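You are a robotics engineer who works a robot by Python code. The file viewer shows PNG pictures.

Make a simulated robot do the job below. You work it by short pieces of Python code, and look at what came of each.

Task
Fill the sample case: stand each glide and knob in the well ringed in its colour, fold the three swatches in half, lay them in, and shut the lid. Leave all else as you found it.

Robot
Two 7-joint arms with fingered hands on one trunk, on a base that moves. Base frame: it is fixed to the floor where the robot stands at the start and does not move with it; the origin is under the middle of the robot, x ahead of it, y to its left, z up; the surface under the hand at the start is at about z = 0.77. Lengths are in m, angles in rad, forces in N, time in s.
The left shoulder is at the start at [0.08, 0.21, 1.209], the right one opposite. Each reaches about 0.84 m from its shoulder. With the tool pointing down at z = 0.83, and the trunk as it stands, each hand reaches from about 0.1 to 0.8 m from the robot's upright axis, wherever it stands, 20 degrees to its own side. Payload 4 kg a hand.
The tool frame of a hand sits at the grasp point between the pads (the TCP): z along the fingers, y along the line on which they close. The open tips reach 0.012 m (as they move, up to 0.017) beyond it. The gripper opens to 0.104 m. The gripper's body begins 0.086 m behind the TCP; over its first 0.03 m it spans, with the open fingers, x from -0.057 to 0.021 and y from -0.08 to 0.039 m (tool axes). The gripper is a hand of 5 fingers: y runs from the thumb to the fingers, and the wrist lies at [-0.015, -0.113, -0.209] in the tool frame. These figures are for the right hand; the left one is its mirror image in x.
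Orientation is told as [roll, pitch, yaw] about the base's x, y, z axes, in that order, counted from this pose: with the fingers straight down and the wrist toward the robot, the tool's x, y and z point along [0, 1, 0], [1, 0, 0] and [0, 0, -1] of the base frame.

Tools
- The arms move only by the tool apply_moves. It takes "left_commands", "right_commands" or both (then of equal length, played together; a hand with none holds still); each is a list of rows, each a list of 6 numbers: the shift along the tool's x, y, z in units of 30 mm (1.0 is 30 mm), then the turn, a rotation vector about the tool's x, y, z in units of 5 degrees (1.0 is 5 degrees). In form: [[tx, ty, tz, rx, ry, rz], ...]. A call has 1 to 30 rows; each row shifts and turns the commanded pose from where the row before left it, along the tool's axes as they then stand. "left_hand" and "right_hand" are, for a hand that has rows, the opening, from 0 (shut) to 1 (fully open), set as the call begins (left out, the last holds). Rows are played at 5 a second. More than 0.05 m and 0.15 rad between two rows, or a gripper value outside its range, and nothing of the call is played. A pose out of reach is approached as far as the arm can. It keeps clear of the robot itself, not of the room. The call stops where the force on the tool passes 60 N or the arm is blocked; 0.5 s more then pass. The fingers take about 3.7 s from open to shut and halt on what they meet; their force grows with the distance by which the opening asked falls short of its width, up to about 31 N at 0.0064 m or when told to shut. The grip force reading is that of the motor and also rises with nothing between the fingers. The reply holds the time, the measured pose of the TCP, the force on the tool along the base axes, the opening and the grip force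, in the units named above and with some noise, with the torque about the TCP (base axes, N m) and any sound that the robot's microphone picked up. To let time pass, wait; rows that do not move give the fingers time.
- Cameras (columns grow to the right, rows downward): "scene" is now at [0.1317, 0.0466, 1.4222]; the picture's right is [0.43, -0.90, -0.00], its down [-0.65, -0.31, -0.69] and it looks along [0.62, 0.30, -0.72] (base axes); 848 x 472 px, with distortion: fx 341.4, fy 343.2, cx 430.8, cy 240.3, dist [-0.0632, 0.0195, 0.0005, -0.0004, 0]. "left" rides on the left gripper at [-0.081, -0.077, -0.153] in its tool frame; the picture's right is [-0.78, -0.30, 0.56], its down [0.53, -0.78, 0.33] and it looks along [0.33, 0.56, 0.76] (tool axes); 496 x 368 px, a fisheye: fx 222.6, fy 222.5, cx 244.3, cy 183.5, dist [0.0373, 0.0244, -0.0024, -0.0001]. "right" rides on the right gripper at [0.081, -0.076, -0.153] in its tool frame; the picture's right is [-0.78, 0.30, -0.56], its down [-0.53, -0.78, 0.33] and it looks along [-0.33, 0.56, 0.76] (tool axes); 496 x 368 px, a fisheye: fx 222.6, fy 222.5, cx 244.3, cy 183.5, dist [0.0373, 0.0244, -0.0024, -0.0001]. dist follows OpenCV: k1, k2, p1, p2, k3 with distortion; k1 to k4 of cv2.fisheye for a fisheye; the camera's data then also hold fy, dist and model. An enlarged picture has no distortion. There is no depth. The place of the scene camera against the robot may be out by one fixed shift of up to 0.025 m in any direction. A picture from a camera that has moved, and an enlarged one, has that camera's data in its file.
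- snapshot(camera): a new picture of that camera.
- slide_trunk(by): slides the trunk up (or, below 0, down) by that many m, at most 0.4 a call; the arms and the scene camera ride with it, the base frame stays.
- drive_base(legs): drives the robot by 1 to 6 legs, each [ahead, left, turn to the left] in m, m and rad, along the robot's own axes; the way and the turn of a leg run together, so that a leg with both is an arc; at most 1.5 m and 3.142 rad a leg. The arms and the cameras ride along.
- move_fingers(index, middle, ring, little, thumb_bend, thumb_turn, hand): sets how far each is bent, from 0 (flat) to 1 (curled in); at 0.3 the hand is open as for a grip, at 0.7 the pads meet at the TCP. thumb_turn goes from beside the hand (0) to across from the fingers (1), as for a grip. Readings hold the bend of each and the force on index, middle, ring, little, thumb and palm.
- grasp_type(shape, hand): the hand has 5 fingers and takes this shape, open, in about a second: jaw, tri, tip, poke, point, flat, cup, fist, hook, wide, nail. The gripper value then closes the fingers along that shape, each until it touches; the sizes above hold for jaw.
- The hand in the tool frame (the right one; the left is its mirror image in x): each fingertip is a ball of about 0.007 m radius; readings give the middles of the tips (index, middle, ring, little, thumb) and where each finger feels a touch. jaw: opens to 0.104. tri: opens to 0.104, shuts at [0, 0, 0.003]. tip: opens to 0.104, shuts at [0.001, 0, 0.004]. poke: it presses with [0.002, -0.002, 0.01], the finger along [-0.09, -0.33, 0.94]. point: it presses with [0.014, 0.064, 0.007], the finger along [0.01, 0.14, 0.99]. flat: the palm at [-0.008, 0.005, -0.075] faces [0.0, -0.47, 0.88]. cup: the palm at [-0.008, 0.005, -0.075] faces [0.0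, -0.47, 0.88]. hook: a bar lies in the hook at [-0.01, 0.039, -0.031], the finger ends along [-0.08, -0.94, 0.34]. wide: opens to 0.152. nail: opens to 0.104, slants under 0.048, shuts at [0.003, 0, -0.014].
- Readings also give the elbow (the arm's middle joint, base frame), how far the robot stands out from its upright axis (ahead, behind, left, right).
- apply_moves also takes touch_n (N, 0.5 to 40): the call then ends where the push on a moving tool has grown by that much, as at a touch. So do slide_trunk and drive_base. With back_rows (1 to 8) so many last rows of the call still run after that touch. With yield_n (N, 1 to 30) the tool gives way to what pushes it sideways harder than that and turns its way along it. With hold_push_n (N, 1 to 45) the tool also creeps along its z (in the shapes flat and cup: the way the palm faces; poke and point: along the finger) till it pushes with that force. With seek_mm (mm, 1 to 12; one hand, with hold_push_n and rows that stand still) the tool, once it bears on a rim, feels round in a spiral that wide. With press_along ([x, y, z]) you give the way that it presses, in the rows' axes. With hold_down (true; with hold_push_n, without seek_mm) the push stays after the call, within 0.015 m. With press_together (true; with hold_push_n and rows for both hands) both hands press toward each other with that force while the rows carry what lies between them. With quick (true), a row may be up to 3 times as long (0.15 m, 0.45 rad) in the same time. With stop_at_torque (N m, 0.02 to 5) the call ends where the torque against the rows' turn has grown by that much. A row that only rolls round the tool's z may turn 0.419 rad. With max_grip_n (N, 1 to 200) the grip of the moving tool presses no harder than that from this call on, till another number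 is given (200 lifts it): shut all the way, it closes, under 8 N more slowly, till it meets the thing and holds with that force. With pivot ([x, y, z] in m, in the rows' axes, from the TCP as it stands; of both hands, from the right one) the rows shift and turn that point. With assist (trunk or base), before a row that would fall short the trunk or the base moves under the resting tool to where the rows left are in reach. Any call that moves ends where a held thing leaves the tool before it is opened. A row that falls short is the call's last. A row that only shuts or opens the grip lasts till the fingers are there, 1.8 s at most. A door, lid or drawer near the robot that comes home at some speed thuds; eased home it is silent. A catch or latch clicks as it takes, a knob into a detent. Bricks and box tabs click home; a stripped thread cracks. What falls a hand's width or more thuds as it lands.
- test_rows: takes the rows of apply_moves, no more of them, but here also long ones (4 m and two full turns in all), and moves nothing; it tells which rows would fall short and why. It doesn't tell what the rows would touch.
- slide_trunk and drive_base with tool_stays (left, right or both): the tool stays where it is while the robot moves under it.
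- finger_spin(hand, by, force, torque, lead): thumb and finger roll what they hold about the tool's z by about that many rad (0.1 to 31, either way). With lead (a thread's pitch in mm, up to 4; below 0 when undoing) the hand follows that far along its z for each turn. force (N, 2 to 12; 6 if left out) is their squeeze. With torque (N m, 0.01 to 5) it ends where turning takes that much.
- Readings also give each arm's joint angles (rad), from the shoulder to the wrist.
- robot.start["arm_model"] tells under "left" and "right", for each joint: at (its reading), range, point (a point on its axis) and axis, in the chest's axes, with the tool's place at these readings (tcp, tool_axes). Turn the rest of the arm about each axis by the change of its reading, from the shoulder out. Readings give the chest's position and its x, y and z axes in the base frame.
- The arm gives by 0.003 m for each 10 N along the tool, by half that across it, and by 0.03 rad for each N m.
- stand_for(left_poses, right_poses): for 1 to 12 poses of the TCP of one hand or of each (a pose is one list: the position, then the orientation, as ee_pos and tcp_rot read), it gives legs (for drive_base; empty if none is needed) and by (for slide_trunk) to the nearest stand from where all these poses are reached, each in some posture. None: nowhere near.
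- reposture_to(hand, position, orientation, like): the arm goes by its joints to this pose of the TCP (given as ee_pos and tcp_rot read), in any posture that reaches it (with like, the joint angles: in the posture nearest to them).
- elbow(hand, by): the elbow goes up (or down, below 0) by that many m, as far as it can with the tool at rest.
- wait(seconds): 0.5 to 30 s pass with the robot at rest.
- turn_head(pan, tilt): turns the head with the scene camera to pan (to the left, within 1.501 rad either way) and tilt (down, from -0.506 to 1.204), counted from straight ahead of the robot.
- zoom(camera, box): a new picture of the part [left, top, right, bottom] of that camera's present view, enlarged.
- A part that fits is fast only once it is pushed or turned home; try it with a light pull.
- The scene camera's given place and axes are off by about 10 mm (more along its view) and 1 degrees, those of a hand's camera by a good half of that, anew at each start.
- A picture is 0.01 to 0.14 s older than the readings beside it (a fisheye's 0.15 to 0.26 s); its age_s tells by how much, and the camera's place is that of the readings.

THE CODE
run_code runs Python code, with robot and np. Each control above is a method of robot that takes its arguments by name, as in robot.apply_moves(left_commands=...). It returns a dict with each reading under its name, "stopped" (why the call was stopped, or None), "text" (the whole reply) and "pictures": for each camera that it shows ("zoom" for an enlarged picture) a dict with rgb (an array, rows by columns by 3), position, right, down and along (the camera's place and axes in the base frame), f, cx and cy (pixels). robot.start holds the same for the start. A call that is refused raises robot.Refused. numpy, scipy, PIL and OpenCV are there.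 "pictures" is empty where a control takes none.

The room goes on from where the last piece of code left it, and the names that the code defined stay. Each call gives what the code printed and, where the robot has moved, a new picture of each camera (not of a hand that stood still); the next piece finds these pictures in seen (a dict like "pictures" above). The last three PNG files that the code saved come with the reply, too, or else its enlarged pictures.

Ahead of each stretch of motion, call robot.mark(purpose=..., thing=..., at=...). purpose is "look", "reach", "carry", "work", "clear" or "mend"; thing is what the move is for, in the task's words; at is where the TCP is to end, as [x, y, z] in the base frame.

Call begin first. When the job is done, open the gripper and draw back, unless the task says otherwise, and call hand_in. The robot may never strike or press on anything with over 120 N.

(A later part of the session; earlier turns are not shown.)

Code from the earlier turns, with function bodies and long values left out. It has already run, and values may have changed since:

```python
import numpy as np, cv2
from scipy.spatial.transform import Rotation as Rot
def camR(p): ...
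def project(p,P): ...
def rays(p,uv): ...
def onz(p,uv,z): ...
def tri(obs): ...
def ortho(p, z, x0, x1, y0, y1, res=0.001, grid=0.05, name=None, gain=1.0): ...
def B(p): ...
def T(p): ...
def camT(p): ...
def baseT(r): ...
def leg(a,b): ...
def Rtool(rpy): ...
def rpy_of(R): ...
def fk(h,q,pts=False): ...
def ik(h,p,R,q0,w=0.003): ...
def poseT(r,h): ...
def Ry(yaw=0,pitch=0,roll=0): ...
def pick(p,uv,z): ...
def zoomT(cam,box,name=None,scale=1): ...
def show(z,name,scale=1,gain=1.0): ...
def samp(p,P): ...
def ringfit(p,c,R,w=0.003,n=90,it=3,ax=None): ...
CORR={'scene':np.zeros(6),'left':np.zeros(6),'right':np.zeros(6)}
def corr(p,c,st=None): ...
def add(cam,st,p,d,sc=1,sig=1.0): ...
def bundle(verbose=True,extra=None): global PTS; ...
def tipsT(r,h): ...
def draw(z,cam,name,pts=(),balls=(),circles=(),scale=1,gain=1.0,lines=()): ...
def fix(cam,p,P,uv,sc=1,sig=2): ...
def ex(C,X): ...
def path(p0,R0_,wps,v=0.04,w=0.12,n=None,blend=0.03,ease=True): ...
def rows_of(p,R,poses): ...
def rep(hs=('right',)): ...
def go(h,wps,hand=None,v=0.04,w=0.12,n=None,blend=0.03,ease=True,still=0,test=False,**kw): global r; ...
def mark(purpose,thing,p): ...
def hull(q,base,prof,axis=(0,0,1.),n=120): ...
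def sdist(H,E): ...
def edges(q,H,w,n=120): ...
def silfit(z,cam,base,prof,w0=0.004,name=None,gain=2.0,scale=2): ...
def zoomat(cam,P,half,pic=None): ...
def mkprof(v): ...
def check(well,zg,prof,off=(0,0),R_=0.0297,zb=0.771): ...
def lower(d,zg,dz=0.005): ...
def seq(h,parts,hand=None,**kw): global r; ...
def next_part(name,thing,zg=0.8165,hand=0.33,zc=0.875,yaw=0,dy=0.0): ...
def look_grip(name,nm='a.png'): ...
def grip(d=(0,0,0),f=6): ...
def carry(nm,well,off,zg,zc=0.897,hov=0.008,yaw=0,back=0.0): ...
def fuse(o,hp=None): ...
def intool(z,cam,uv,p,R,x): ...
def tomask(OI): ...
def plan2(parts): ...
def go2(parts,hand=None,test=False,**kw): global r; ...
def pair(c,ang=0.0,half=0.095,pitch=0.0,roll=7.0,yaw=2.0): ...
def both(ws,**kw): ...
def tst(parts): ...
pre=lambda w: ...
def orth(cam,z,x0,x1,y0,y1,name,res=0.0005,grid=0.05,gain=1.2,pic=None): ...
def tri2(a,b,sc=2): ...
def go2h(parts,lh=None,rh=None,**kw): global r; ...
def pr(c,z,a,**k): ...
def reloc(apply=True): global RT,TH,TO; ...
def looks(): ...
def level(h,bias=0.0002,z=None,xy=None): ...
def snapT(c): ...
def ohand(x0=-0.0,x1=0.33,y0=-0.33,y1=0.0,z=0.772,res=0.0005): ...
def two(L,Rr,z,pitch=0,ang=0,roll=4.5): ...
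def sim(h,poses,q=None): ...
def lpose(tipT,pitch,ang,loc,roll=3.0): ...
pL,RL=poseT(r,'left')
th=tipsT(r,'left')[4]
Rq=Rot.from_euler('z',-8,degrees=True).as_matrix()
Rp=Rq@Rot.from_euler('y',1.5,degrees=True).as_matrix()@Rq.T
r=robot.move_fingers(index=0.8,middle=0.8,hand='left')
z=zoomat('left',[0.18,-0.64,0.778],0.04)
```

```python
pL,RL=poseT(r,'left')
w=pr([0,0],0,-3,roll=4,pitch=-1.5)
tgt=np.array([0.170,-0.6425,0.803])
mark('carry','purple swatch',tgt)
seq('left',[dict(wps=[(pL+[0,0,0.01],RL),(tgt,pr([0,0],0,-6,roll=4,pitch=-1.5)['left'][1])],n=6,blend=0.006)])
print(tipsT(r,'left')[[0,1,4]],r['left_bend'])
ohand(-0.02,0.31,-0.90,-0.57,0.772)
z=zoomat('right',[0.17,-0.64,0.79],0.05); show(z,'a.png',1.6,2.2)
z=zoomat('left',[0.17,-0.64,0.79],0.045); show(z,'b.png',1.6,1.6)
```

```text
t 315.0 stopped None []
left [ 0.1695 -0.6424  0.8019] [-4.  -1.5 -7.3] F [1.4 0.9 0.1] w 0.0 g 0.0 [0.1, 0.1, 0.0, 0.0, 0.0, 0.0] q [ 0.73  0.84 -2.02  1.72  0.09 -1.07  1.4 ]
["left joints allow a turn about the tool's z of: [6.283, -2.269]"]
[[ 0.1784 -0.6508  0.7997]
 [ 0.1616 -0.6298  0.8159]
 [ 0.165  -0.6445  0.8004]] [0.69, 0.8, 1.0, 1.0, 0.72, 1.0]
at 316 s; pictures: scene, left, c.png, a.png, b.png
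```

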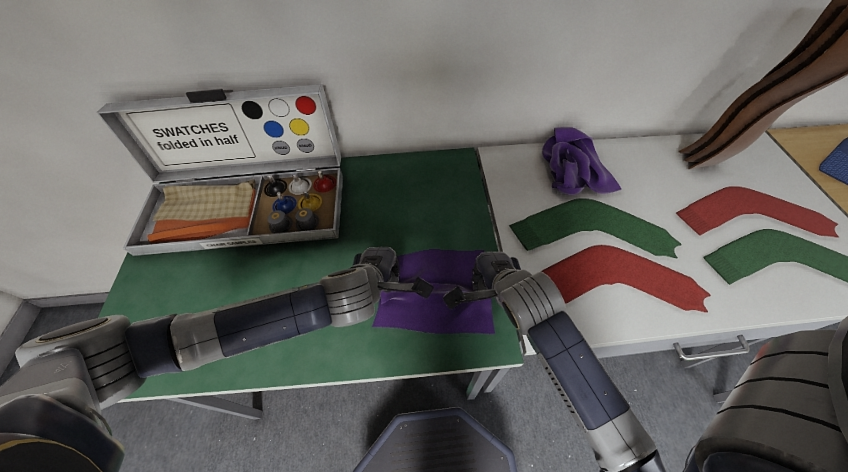

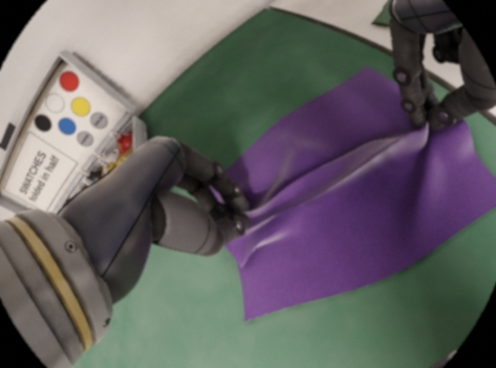

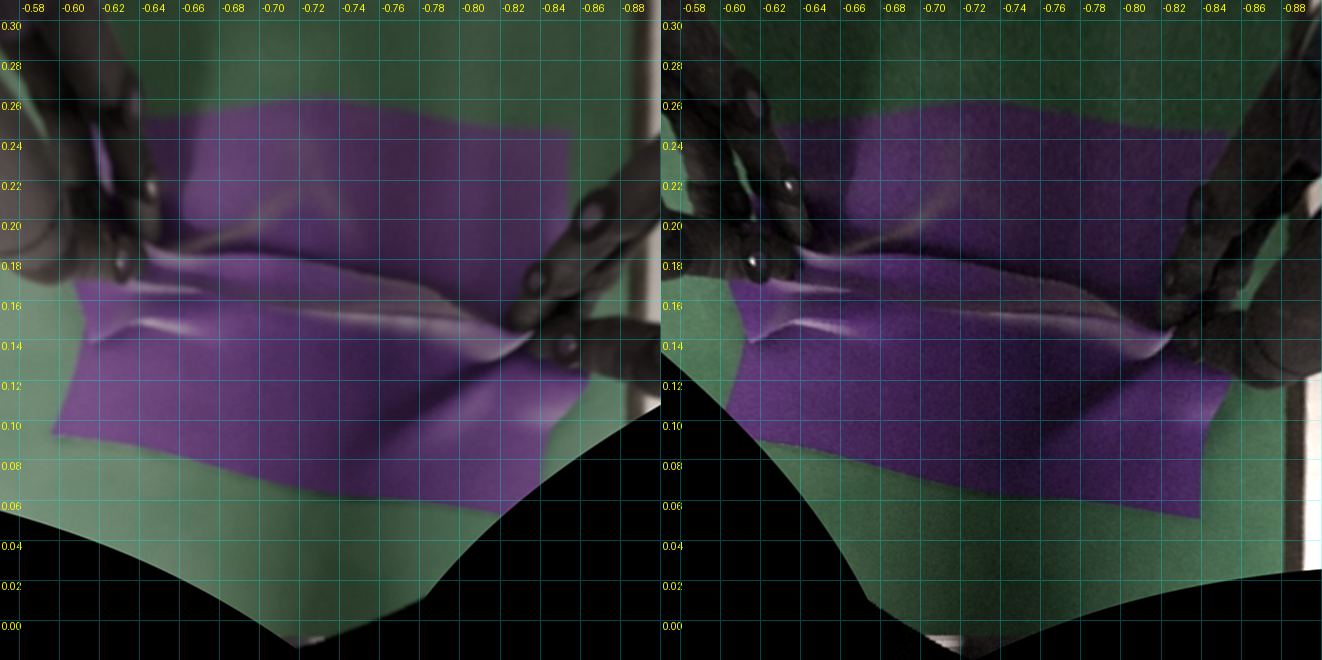

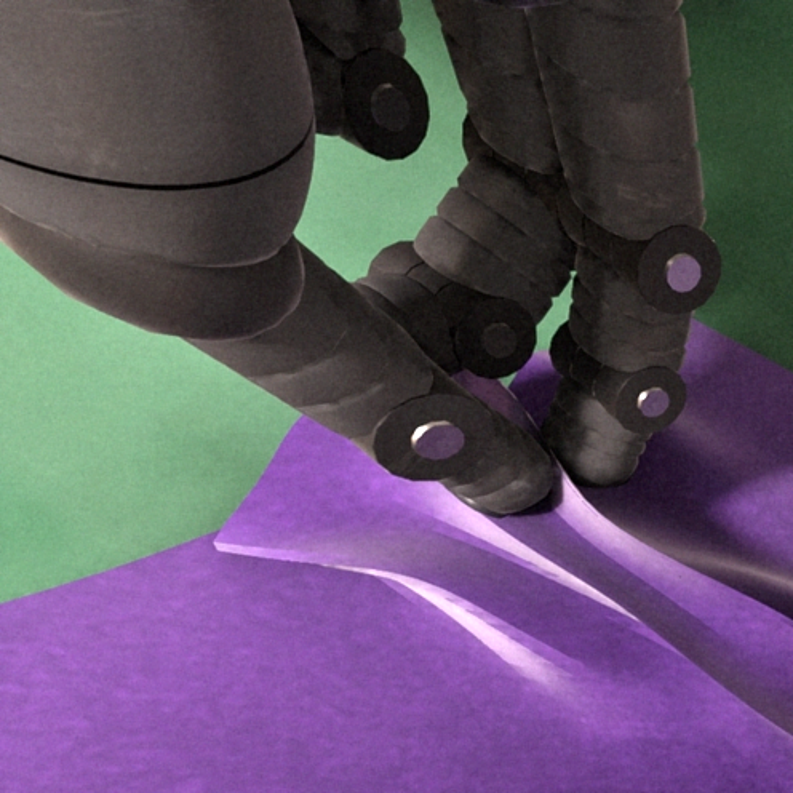

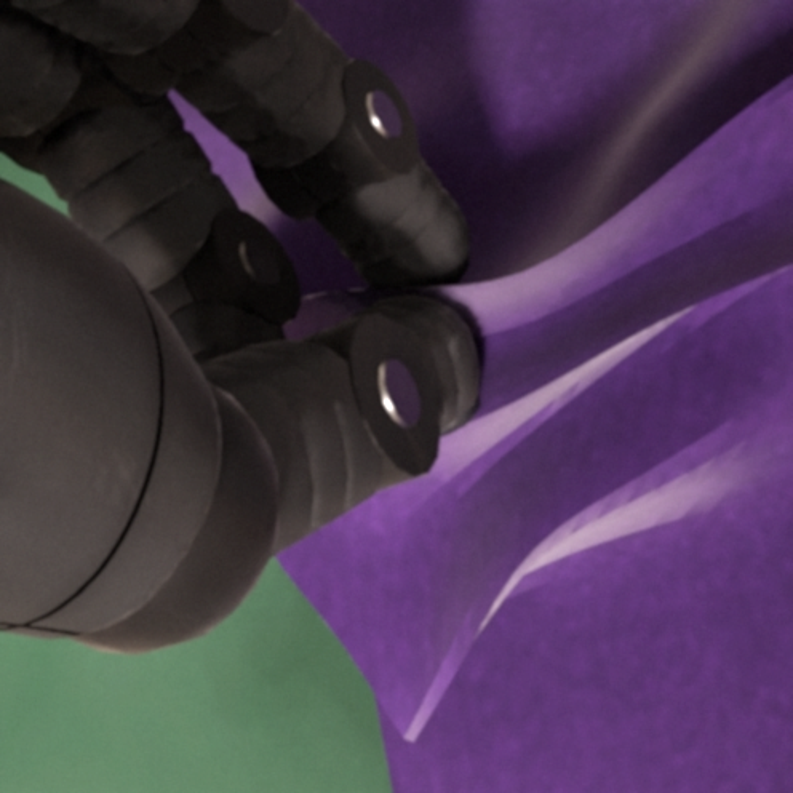

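```python
pR,RR=poseT(r,'right')
tgt=np.array([0.162,-0.827,0.7865])
mark('mend','purple swatch',tgt)
seq('right',[dict(wps=[(tgt,RR)],n=6)])
r=robot.move_fingers(index=0.66,middle=0.66,thumb_bend=0.46,hand='right'); rep(('left','right'))
print(tipsT(r,'right')[[0,1,4]],r['right_bend'],r['right_fingertips'])
ohand(-0.02,0.31,-0.90,-0.57,0.772)
z=zoomat('left',[0.18,-0.82,0.78],0.05); show(z,'a.png',1.6,1.6)
z=zoomat('right',[0.18,-0.82,0.78],0.05); show(z,'b.png',1.6,2.2)
```

```text
t 317.9 stopped None []
right [ 0.1623 -0.827   0.7869] [ 4.  -1.3 -2.4] F [-3.6 -1.8 -1.6] w 0.0 g 30.9 [0.0, 0.0, 0.1, 0.0, 0.0, 0.0] q [-0.55 -0.18  0.29  1.78 -0.11 -0.95  0.38]
["right joints allow a turn about the tool's z of: [3.316, -3.665]"]
t 318.9 stopped None []
left [ 0.1698 -0.6424  0.8018] [-4.  -1.5 -7.3] F [1.5 1.1 0.3] w 0.0 g 0.1 [0.1, 0.0, 0.0, 0.0, 0.0, 0.0] q [ 0.73  0.84 -2.02  1.72  0.09 -1.07  1.4 ]
right [ 0.1622 -0.8269  0.7864] [ 4.  -1.3 -2.4] F [-3.  -2.2 -1.9] w 0.0365 g 0.0 [0.0, 0.0, 0.1, 0.1, 0.0, 0.1] q [-0.55 -0.18  0.29  1.78 -0.12 -0.95  0.38]
[[ 0.1749 -0.8213  0.7831]
 [ 0.1734 -0.8377  0.781 ]
 [ 0.1244 -0.832   0.7832]] [0.66, 0.66, 1.0, 1.0, 0.55, 1.0] [[0.0059, 0.0124, 0.004], [-0.0107, 0.0116, 0.0049], [-0.0245, -0.0052, -0.0656], [-0.0373, -0.0052, -0.0706], [-0.0068, -0.0376, 0.0019]]
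at 319 s; pictures: scene, right, c.png, a.png, b.png
```

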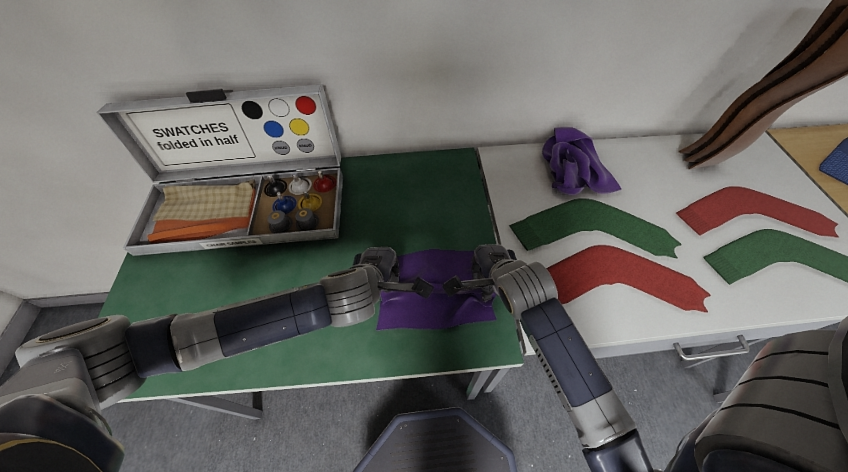

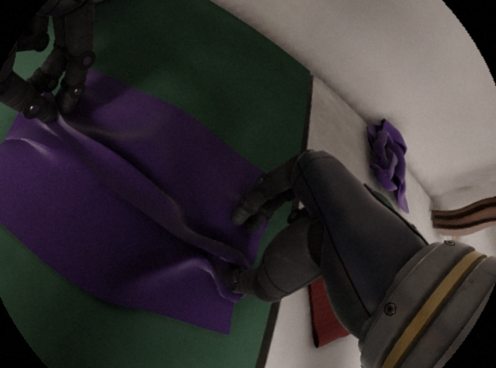

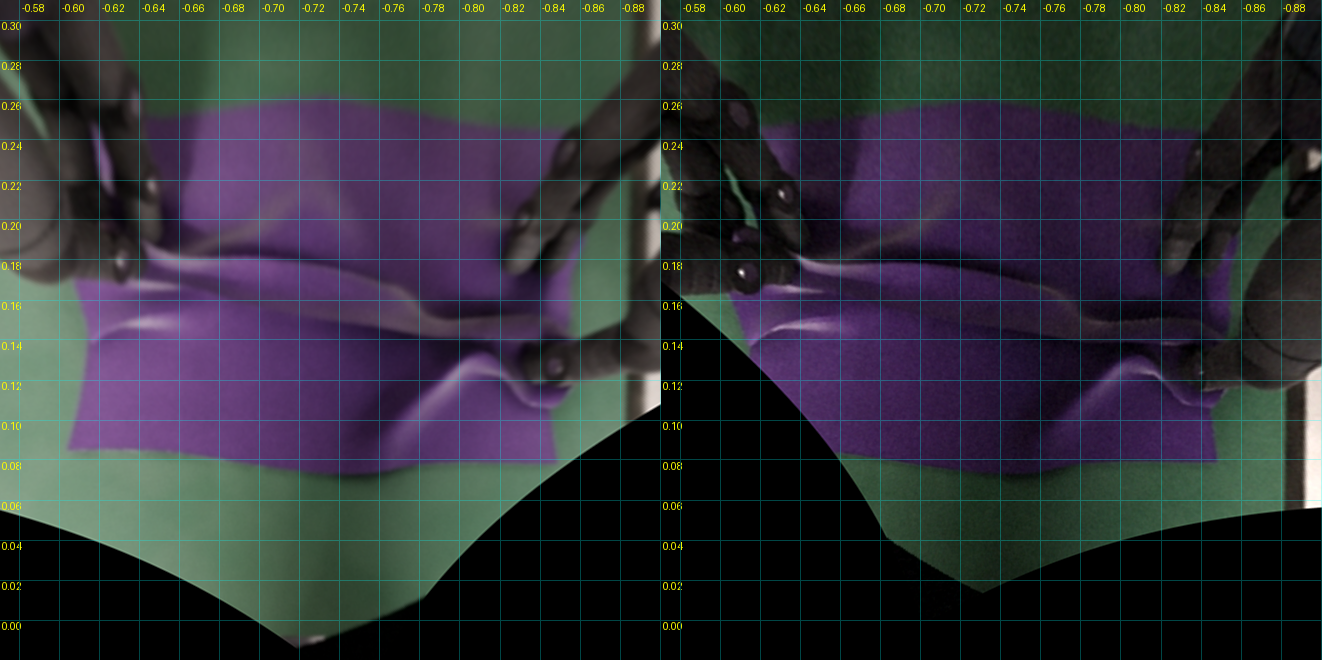

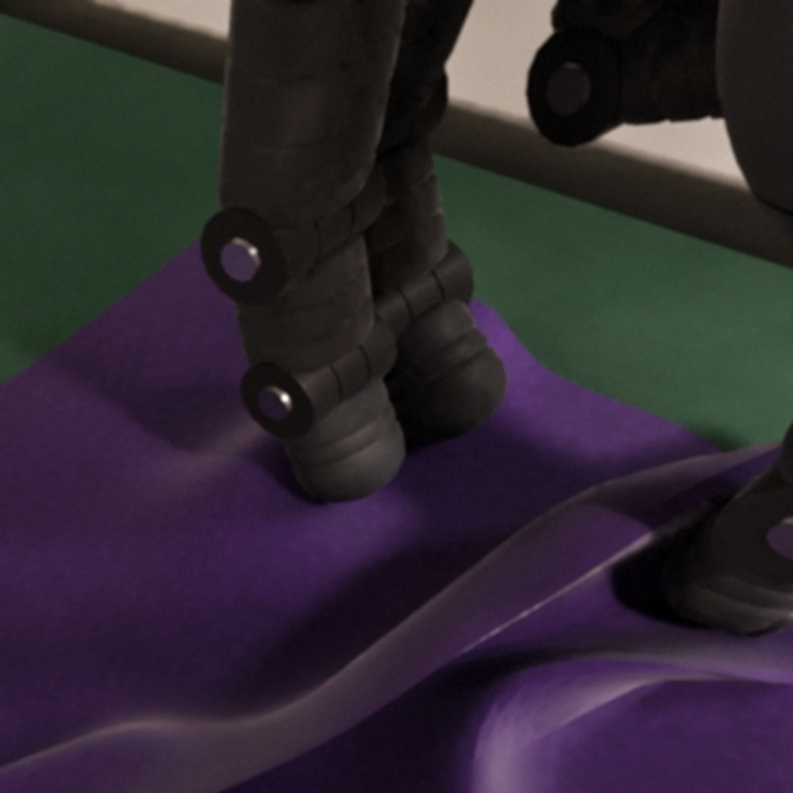

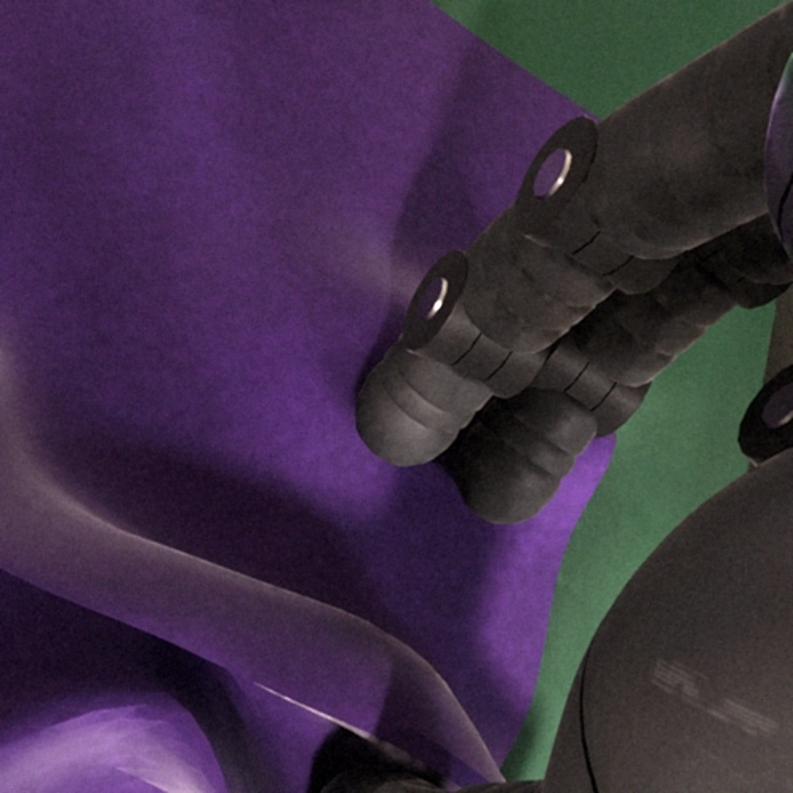

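```python
zl=zoomat('left',[0.14,-0.82,0.782],0.04); show(zl,'a.png',1.6,1.9)
zr=zoomat('right',[0.14,-0.82,0.782],0.04); show(zr,'b.png',1.6,2.6)
zs=zoomat('scene',[0.14,-0.81,0.782],0.05); show(zs,'c.png',1.2,2.0)
ql=corr(zl,CORR['left']); qr=corr(zr,CORR['right']); qs=corr(zs,CORR['scene']); print(ql['position'],qr['position'],qs['position'])
```

```text
[ 0.0736 -0.707   0.9578] [ 0.0923 -0.7529  0.9456] [-0.1467 -0.6968  1.4454]
at 319 s; pictures: a.png, b.png, c.png
```

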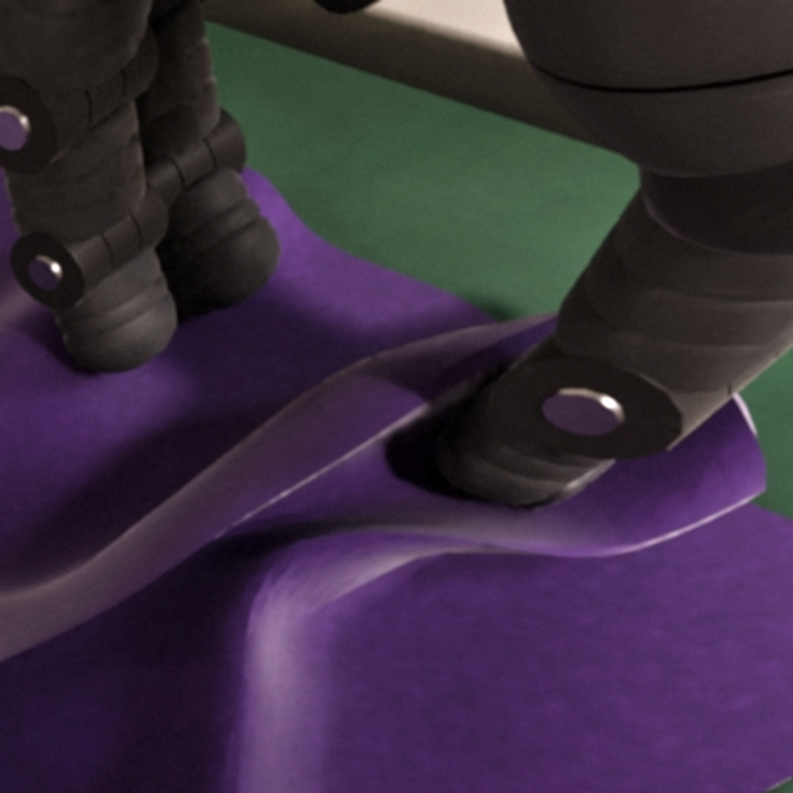

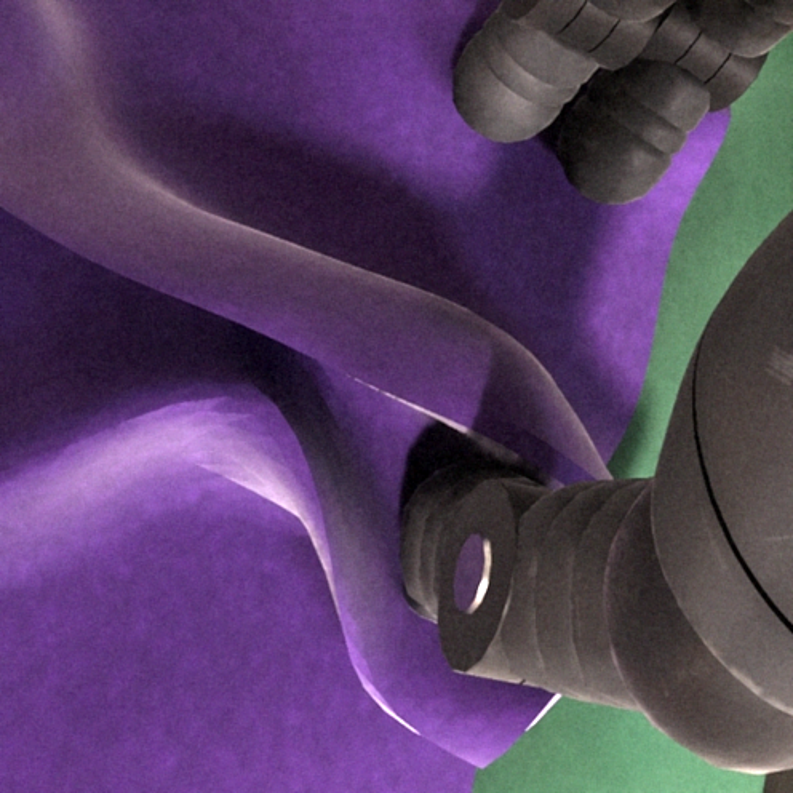

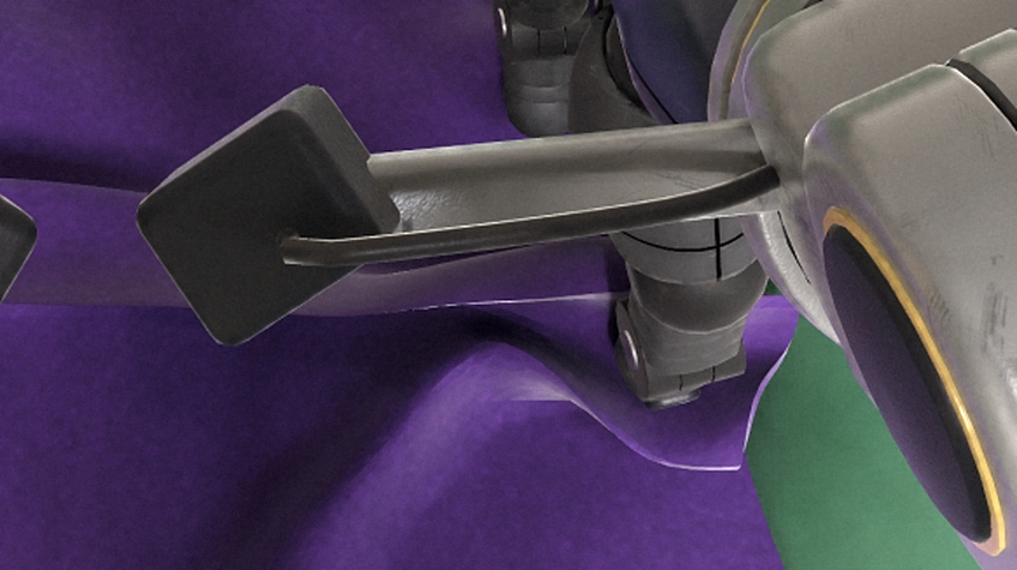

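```python
k=1/1.6; ks=1/1.2
print(tri([(ql,(428*k,404*k)),(qr,(470*k,432*k))]), tri([(ql,(428*k,404*k)),(qr,(470*k,432*k)),(qs,(612*ks,297*ks))]))
print(tri([(ql,(764*k,489*k)),(qr,(483*k,767*k))]), tri([(ql,(764*k,489*k)),(qr,(483*k,767*k)),(qs,(741*ks,467*ks))]))
print(tri([(ql,(360*k,375*k)),(qr,(490*k,350*k))]))
for zz in (0.778,0.782,0.786,0.79): print(zz,onz(ql,(330*k,378*k),zz),onz(qr,(450*k,300*k),zz),onz(qs,(560*ks,243*ks),zz))
```

```text
(array([ 0.1325, -0.8244,  0.7923]), [0.00015445016719187402, 0.00015445016719188378]) (array([ 0.1333, -0.8263,  0.7889]), [0.0004902587993423701, 0.0004888358190495226, 0.0005874783267879328])
(array([ 0.1057, -0.8439,  0.7762]), [0.00023745938998902266, 0.0002374593899889684]) (array([ 0.1058, -0.8452,  0.7741]), [0.0003596234164359615, 0.00035953338891073347, 0.00034252249807302726])
(array([ 0.1412, -0.8241,  0.7922]), [0.00012909038775534693, 0.00012909038775542892])
0.778 [[ 0.1491 -0.8319  0.778 ]] [[ 0.1492 -0.824   0.778 ]] [[ 0.1484 -0.8214  0.778 ]]
0.782 [[ 0.1474 -0.8291  0.782 ]] [[ 0.1478 -0.8223  0.782 ]] [[ 0.1466 -0.8206  0.782 ]]
0.786 [[ 0.1457 -0.8263  0.786 ]] [[ 0.1465 -0.8206  0.786 ]] [[ 0.1448 -0.8199  0.786 ]]
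0.79 [[ 0.144  -0.8235  0.79  ]] [[ 0.1451 -0.8189  0.79  ]] [[ 0.1431 -0.8191  0.79  ]]
at 319 s; pictures: none, as the robot has not moved
```

```python
Rr=pr([0,0],0,-2,roll=3.5,pitch=0)['right'][1]
tgt=np.array([0.1415,-0.8265,0.7855])
mark('reach','purple swatch',tgt)
seq('right',[dict(wps=[(tgt,Rr)],n=5,ease=False),1],hand=0.25)
print(tipsT(r,'right')[[0,1,4]],r['right_bend'])
zl=zoomat('left',[0.14,-0.82,0.782],0.04); show(zl,'a.png',1.6,1.9)
zr=zoomat('right',[0.14,-0.82,0.782],0.04); show(zr,'b.png',1.6,2.6)
```

```text
t 320.3 stopped None []
right [ 0.1415 -0.827   0.7853] [ 3.7 -0.2 -1.1] F [-1.  -1.1 -2.1] w 0.0267 g 0.1 [0.0, 0.0, 0.1, 0.0, 0.1, 0.0] q [-0.56 -0.24  0.27  1.82 -0.1  -0.96  0.38]
["right joints allow a turn about the tool's z of: [3.316, -3.84]"]
[[ 0.1615 -0.8177  0.7813]
 [ 0.1621 -0.8359  0.7809]
 [ 0.1203 -0.8266  0.7823]] [0.6, 0.6, 0.95, 0.96, 0.6, 1.0]
at 320 s; pictures: scene, right, a.png, b.png
```

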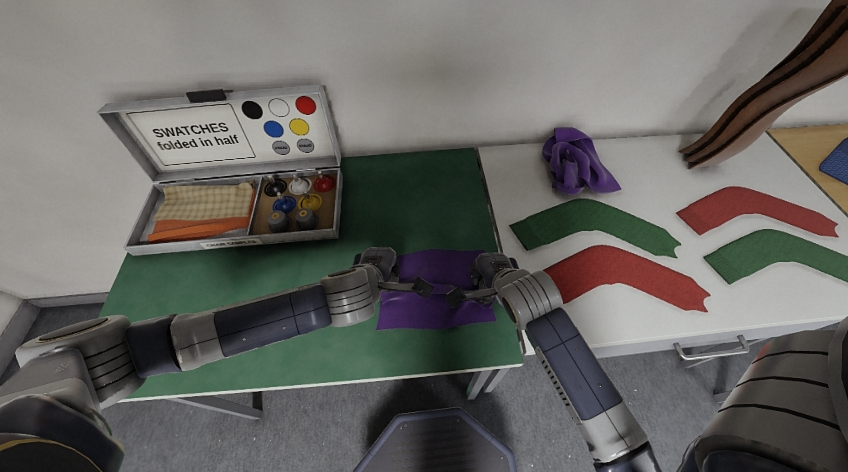

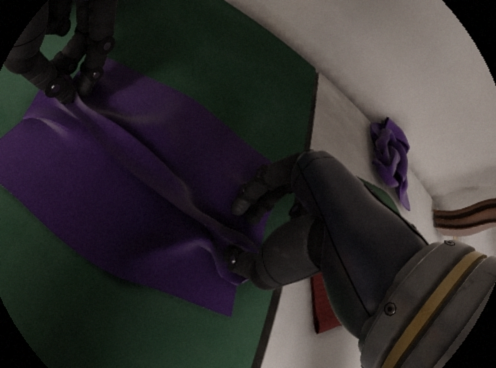

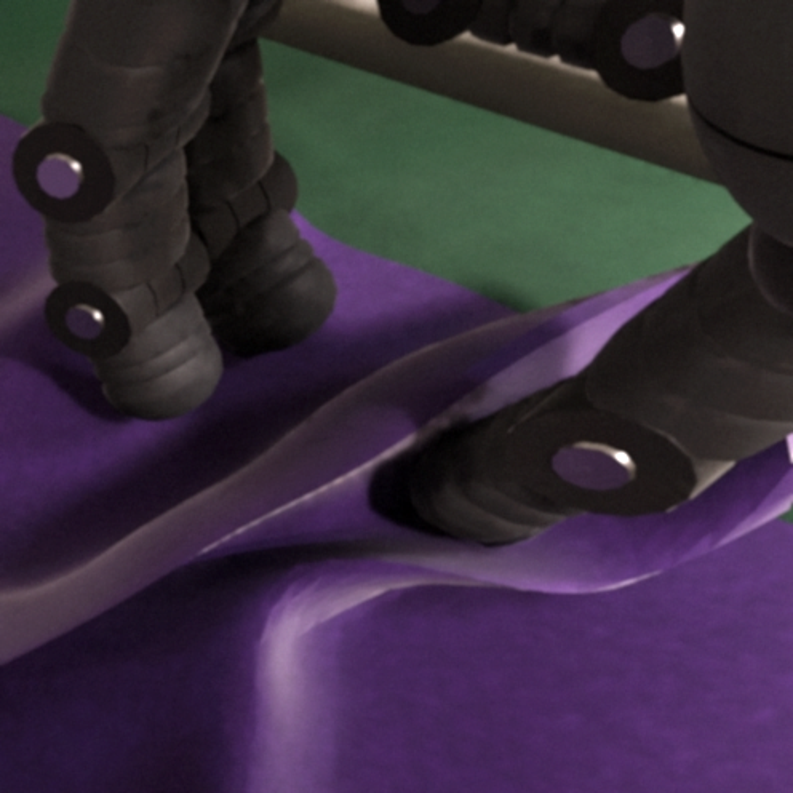

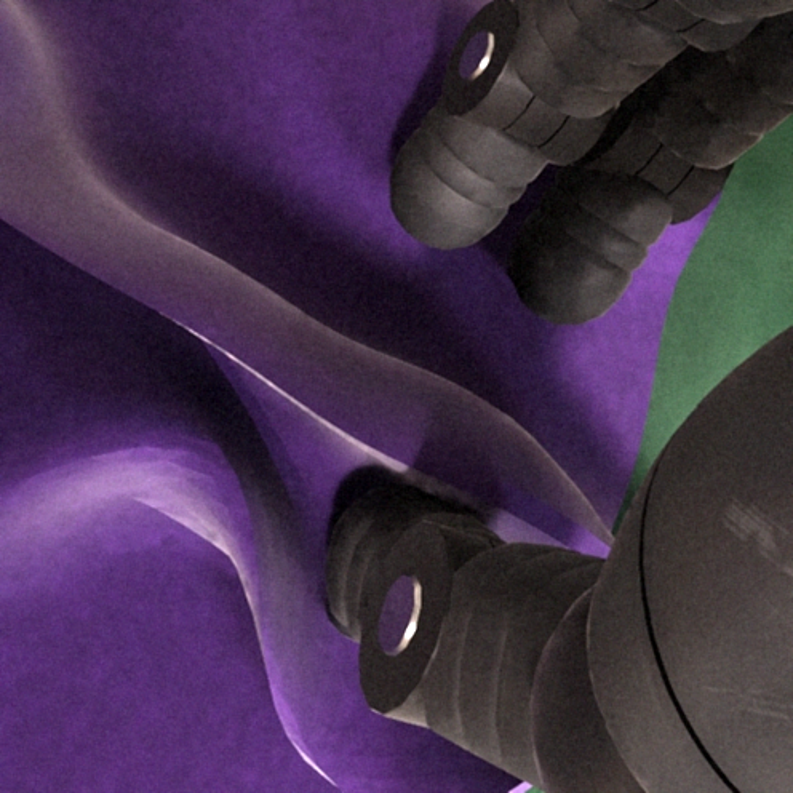

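```python
pR,RR=poseT(r,'right')
mark('work','purple swatch',pR)
seq('right',[dict(wps=[(pR+[-0.002,0,-0.0018],RR)],n=2),5],hand=0)
print(tipsT(r,'right')[[0,1,4]],r['right_bend'])
zl=zoomat('left',[0.14,-0.82,0.782],0.04); show(zl,'a.png',1.6,1.9)
zr=zoomat('right',[0.14,-0.82,0.782],0.04); show(zr,'b.png',1.6,2.6)
```

```text
t 322.2 stopped None []
right [ 0.14   -0.8262  0.7846] [ 3.7 -0.3 -1.1] F [-1.5 -0.6  0.3] w 0.0 g 31.2 [0.1, 0.0, 0.0, 0.0, 0.0, 0.0] q [-0.56 -0.25  0.27  1.83 -0.11 -0.95  0.39]
["right joints allow a turn about the tool's z of: [3.316, -2.269]"]
[[ 0.1412 -0.8152  0.781 ]
 [ 0.1418 -0.8341  0.7792]
 [ 0.1314 -0.8256  0.7809]] [0.7, 0.71, 0.97, 0.97, 0.7, 1.0]
at 322 s; pictures: scene, right, a.png, b.png
```

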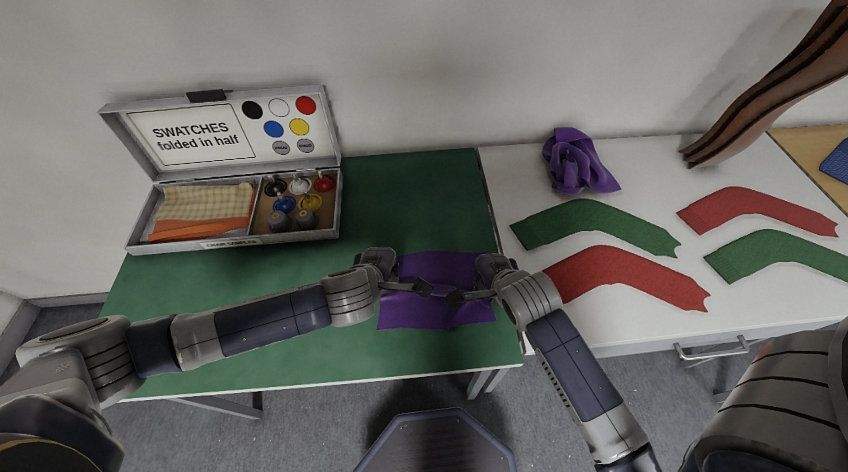

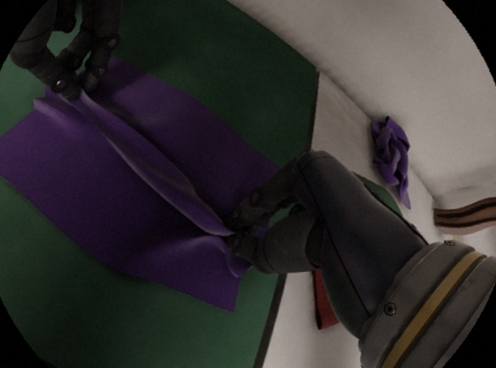

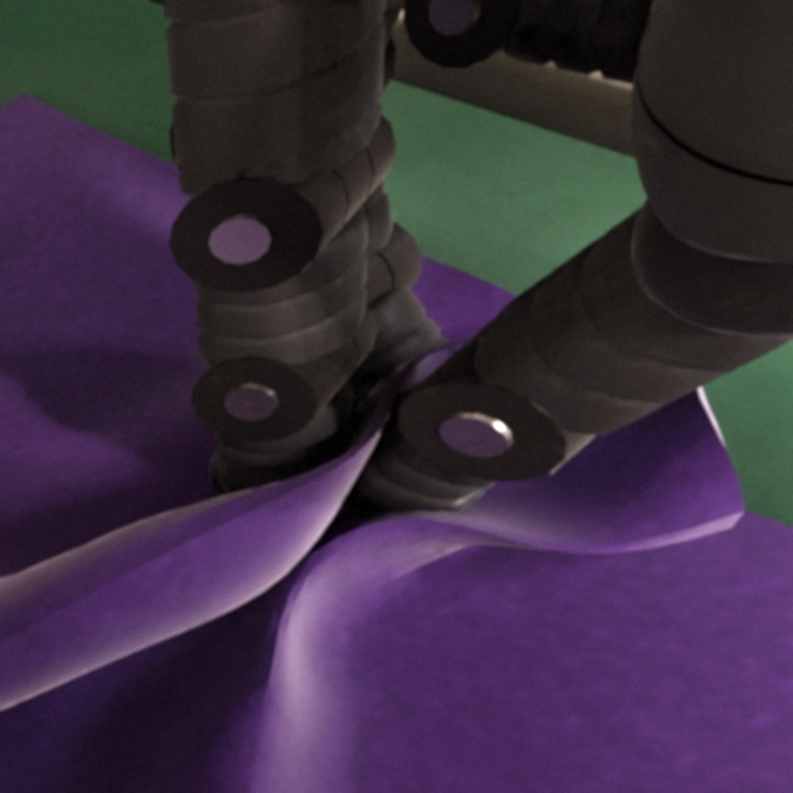

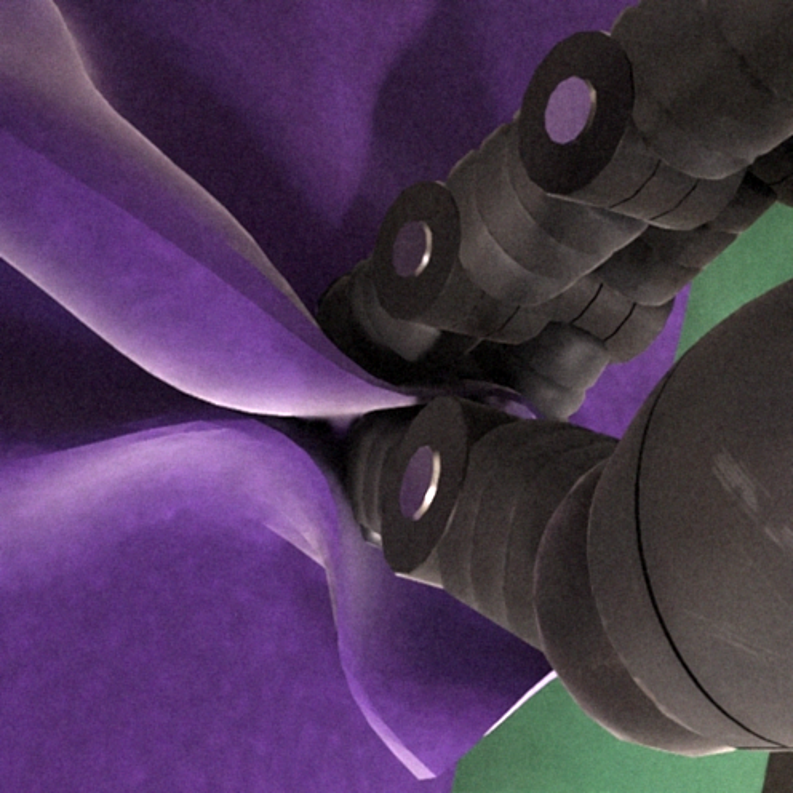

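```python
w0=two([0.168,-0.6425],[0.150,-0.8255],0.815,pitch=-1.5,ang=-3.5,roll=4.2)
w1=pr([0.175,-0.733],0.935,-2,half=0.0918,roll=4.6,pitch=-2)
mark('carry','purple swatch',w1['right'][0])
tst([both([w0,w1],n=16,blend=0.02)])
go2h([both([w0,w1],n=16,blend=0.02)])
print(tipsT(r,'left')[[0,1,4]],tipsT(r,'right')[[0,1,4]])
z=zoomat('scene',[0.175,-0.733,0.86],0.17); show(z,'a.png',1.3,1.6)
```

```text
['every row is in reach']
t 326.0 stopped None []
left [ 0.1781 -0.6414  0.9355] [-4.4 -2.1 -3. ] F [ 1.5 -0.1 -1. ] w 0.0 g 0.0 [0.1, 0.0, 0.1, 0.0, 0.1, 0.0] q [ 0.64  1.   -1.71  1.99  0.35 -1.44  1.34]
right [ 0.172  -0.8249  0.9342] [ 4.2 -1.6 -1.1] F [-0.1 -1.1 -1.8] w 0.0 g 31.3 [0.0, 0.0, 0.0, 0.0, 0.0, 0.0] q [-0.5   0.07  0.32  2.11 -0.08 -1.49  0.19]
["left joints allow a turn about the tool's z of: [1.047, -1.745]", "right joints allow a turn about the tool's z of: [3.491, -1.396]"]
[[ 0.1876 -0.6492  0.9334]
 [ 0.1691 -0.6294  0.9493]
 [ 0.1736 -0.6438  0.9348]] [[ 0.1721 -0.815   0.9306]
 [ 0.174  -0.8327  0.9288]
 [ 0.1635 -0.8242  0.9303]]
at 326 s; pictures: scene, right, left, a.png
```

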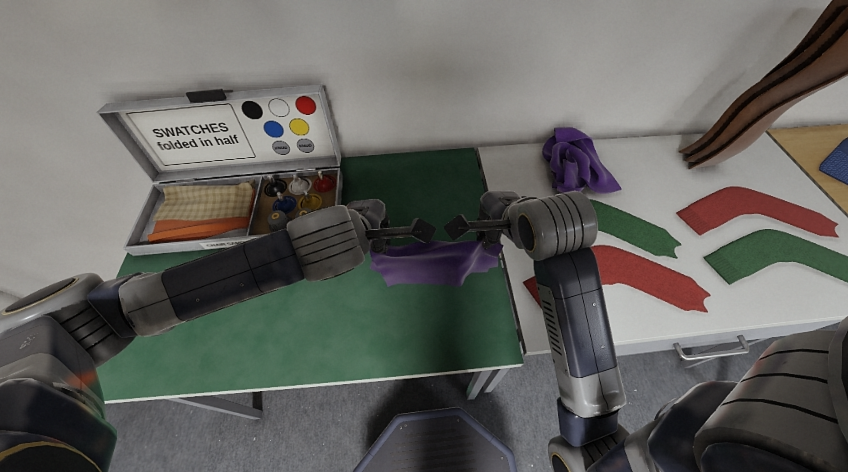

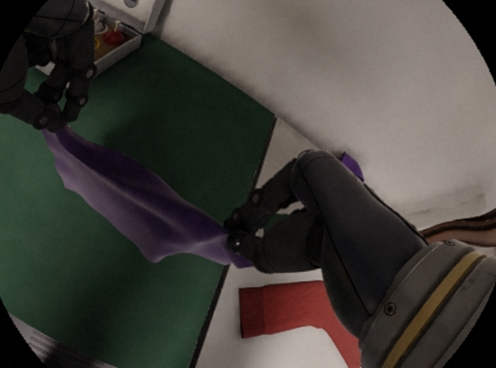

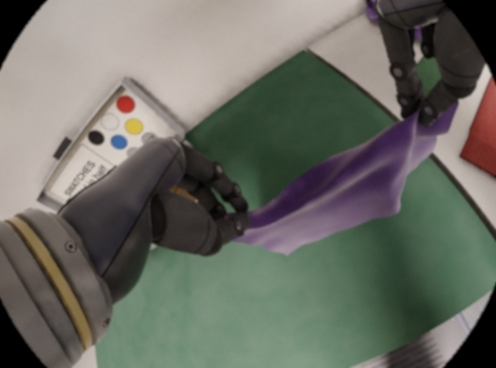

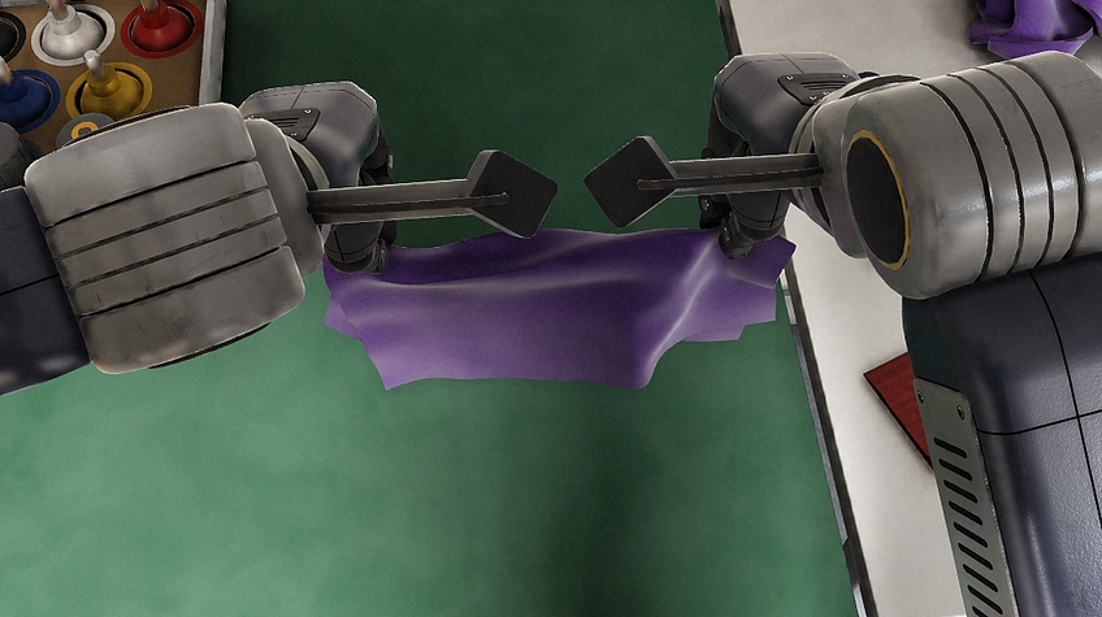

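```python
zs=zoomat('scene',[0.175,-0.733,0.86],0.17); qs=corr(zs,CORR['scene'])
zl=zoomat('left',[0.17,-0.735,0.86],0.13); show(zl,'a.png',1.8,1.2); ql=corr(zl,CORR['left'])
zr=zoomat('right',[0.17,-0.735,0.86],0.13); show(zr,'b.png',1.8,2.2); qr=corr(zr,CORR['right'])
show(zs,'c.png',1.3,1.6)
```

```text
at 326 s; pictures: a.png, b.png, c.png
```

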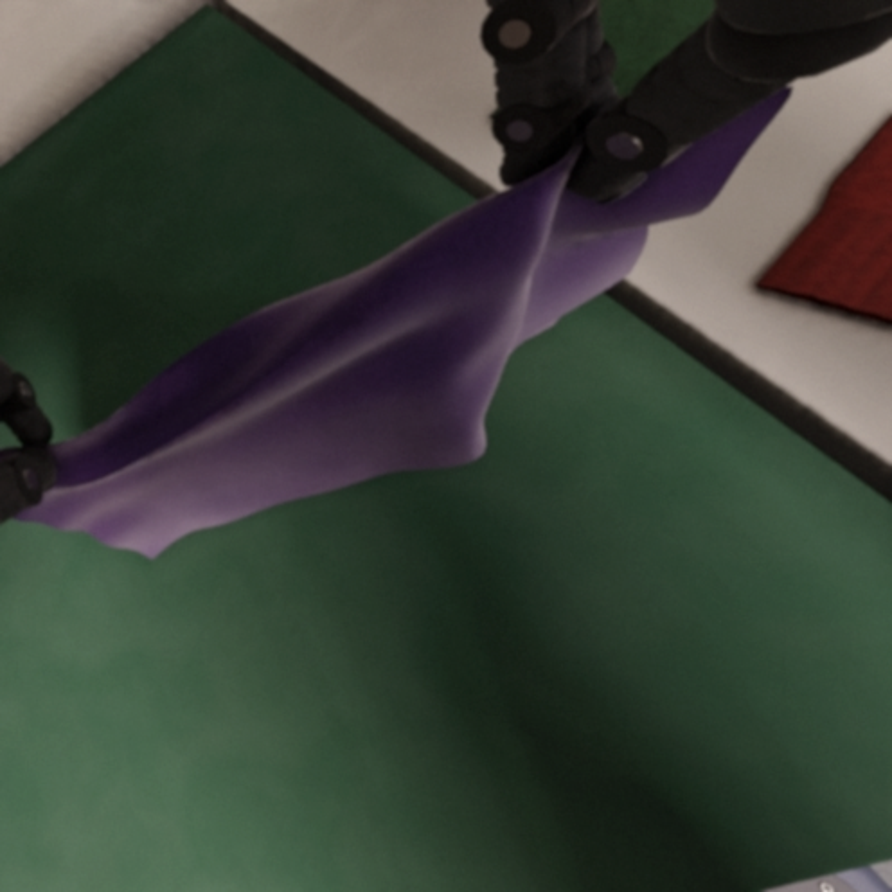

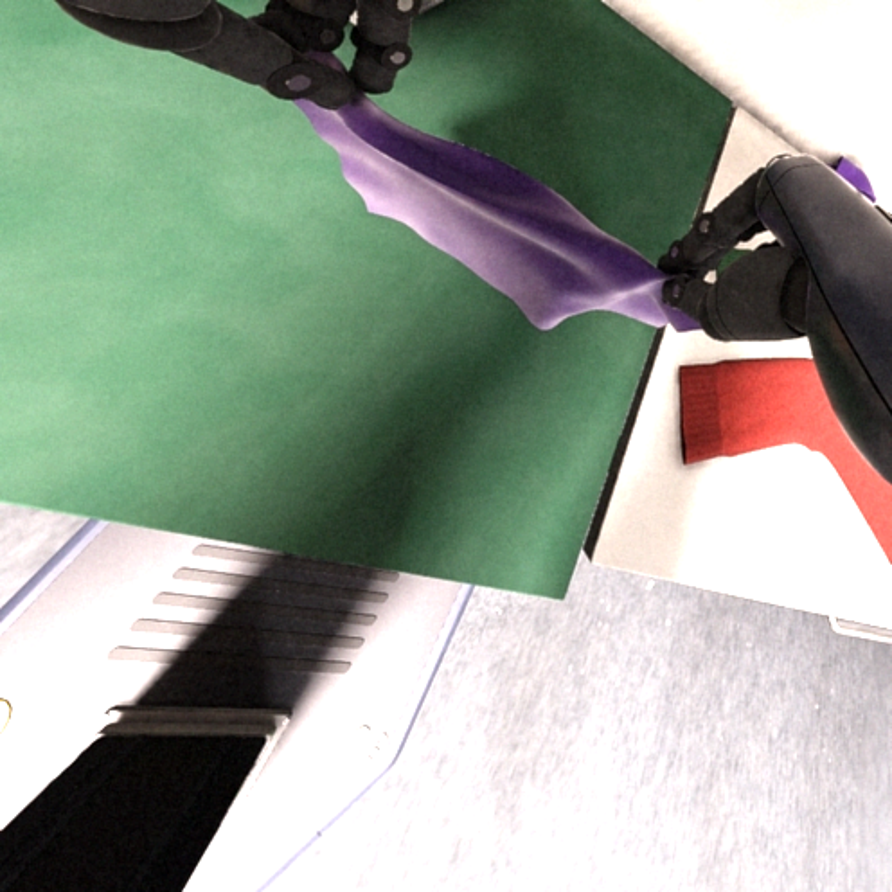

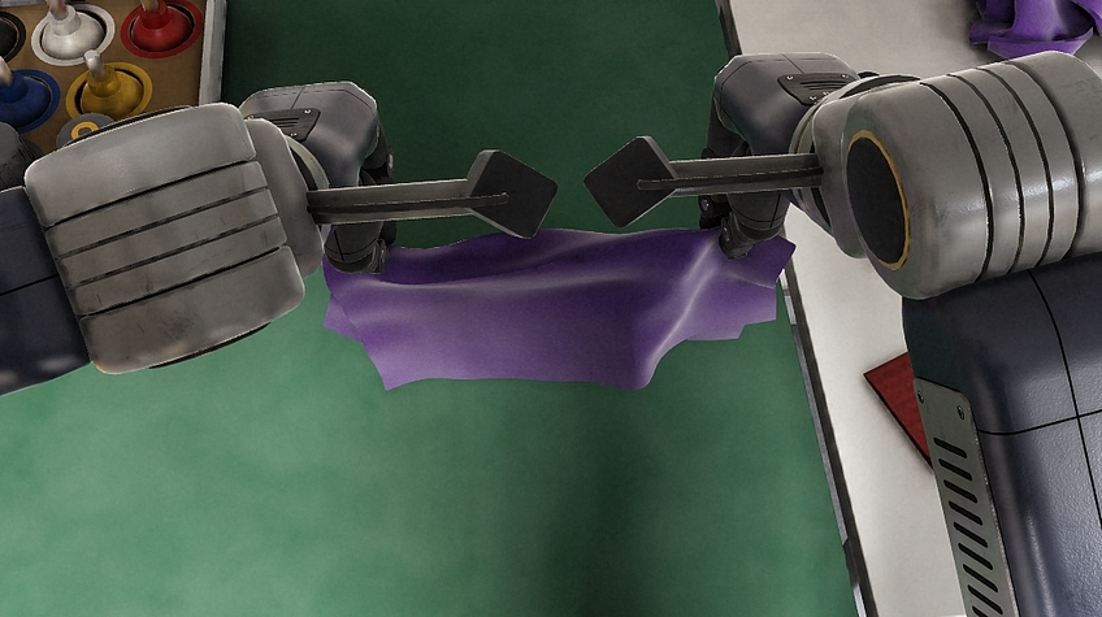

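```python
k=1/1.8; ks=1/1.3
print('near-left',tri([(qs,(388*ks,389*ks)),(ql,(153*k,558*k)),(qr,(367*k,210*k))]))
print('near wave',tri([(qs,(643*ks,387*ks)),(ql,(483*k,457*k)),(qr,(545*k,329*k))]))
print('near-right',tri([(qs,(742*ks,338*ks)),(ql,(555*k,323*k))]))
print('right tip',tri([(qs,(795*ks,243*ks)),(ql,(791*k,89*k))]))
for n,uv in(('far-left',(324,322)),('far-right',(775,320)),('near-right',(742,338))):
    print(n,[ (zz,onz(qs,(uv[0]*ks,uv[1]*ks),zz)[0].round(3).tolist()) for zz in (0.80,0.815,0.83,0.845)])
print(baseT(r))
```

```text
near-left (array([ 0.1638, -0.6355,  0.8031]), [0.0007115882814658098, 0.0003695254704493277, 0.0008091911568988775])
near wave (array([ 0.1315, -0.7791,  0.8367]), [0.0004775109104989663, 0.0009440022032475044, 0.000719049217607973])
near-right (array([ 0.1724, -0.848 ,  0.8015]), [0.0003788440635003752, 0.0003788440635004543])
right tip (array([ 0.1526, -0.8522,  0.9386]), [0.0009764745301188751, 0.0009764745301189383])
far-left [(0.8, [0.214, -0.599, 0.8]), (0.815, [0.205, -0.601, 0.815]), (0.83, [0.197, -0.603, 0.83]), (0.845, [0.189, -0.606, 0.845])]
far-right [(0.8, [0.183, -0.871, 0.8]), (0.815, [0.176, -0.867, 0.815]), (0.83, [0.168, -0.863, 0.83]), (0.845, [0.16, -0.859, 0.845])]
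near-right [(0.8, [0.174, -0.849, 0.8]), (0.815, [0.166, -0.845, 0.815]), (0.83, [0.159, -0.842, 0.83]), (0.845, [0.151, -0.838, 0.845])]
[-0.2601 -0.6867  0.002 ]
at 326 s; pictures: none, as the robot has not moved
```

```python
zh0=zoomat('scene',[0.57,-0.27,1.0],0.07); show(zh0,'a.png',1.3,1.4); qh0=corr(zh0,CORR['scene'])
zc0=zoomat('scene',[0.45,-0.27,0.88],0.3); show(zc0,'b.png',1.5,1.2); qc0=corr(zc0,CORR['scene'])
print(qh0['position'])
```

```text
[-0.1464 -0.6966  1.4455]
at 326 s; pictures: a.png, b.png
```

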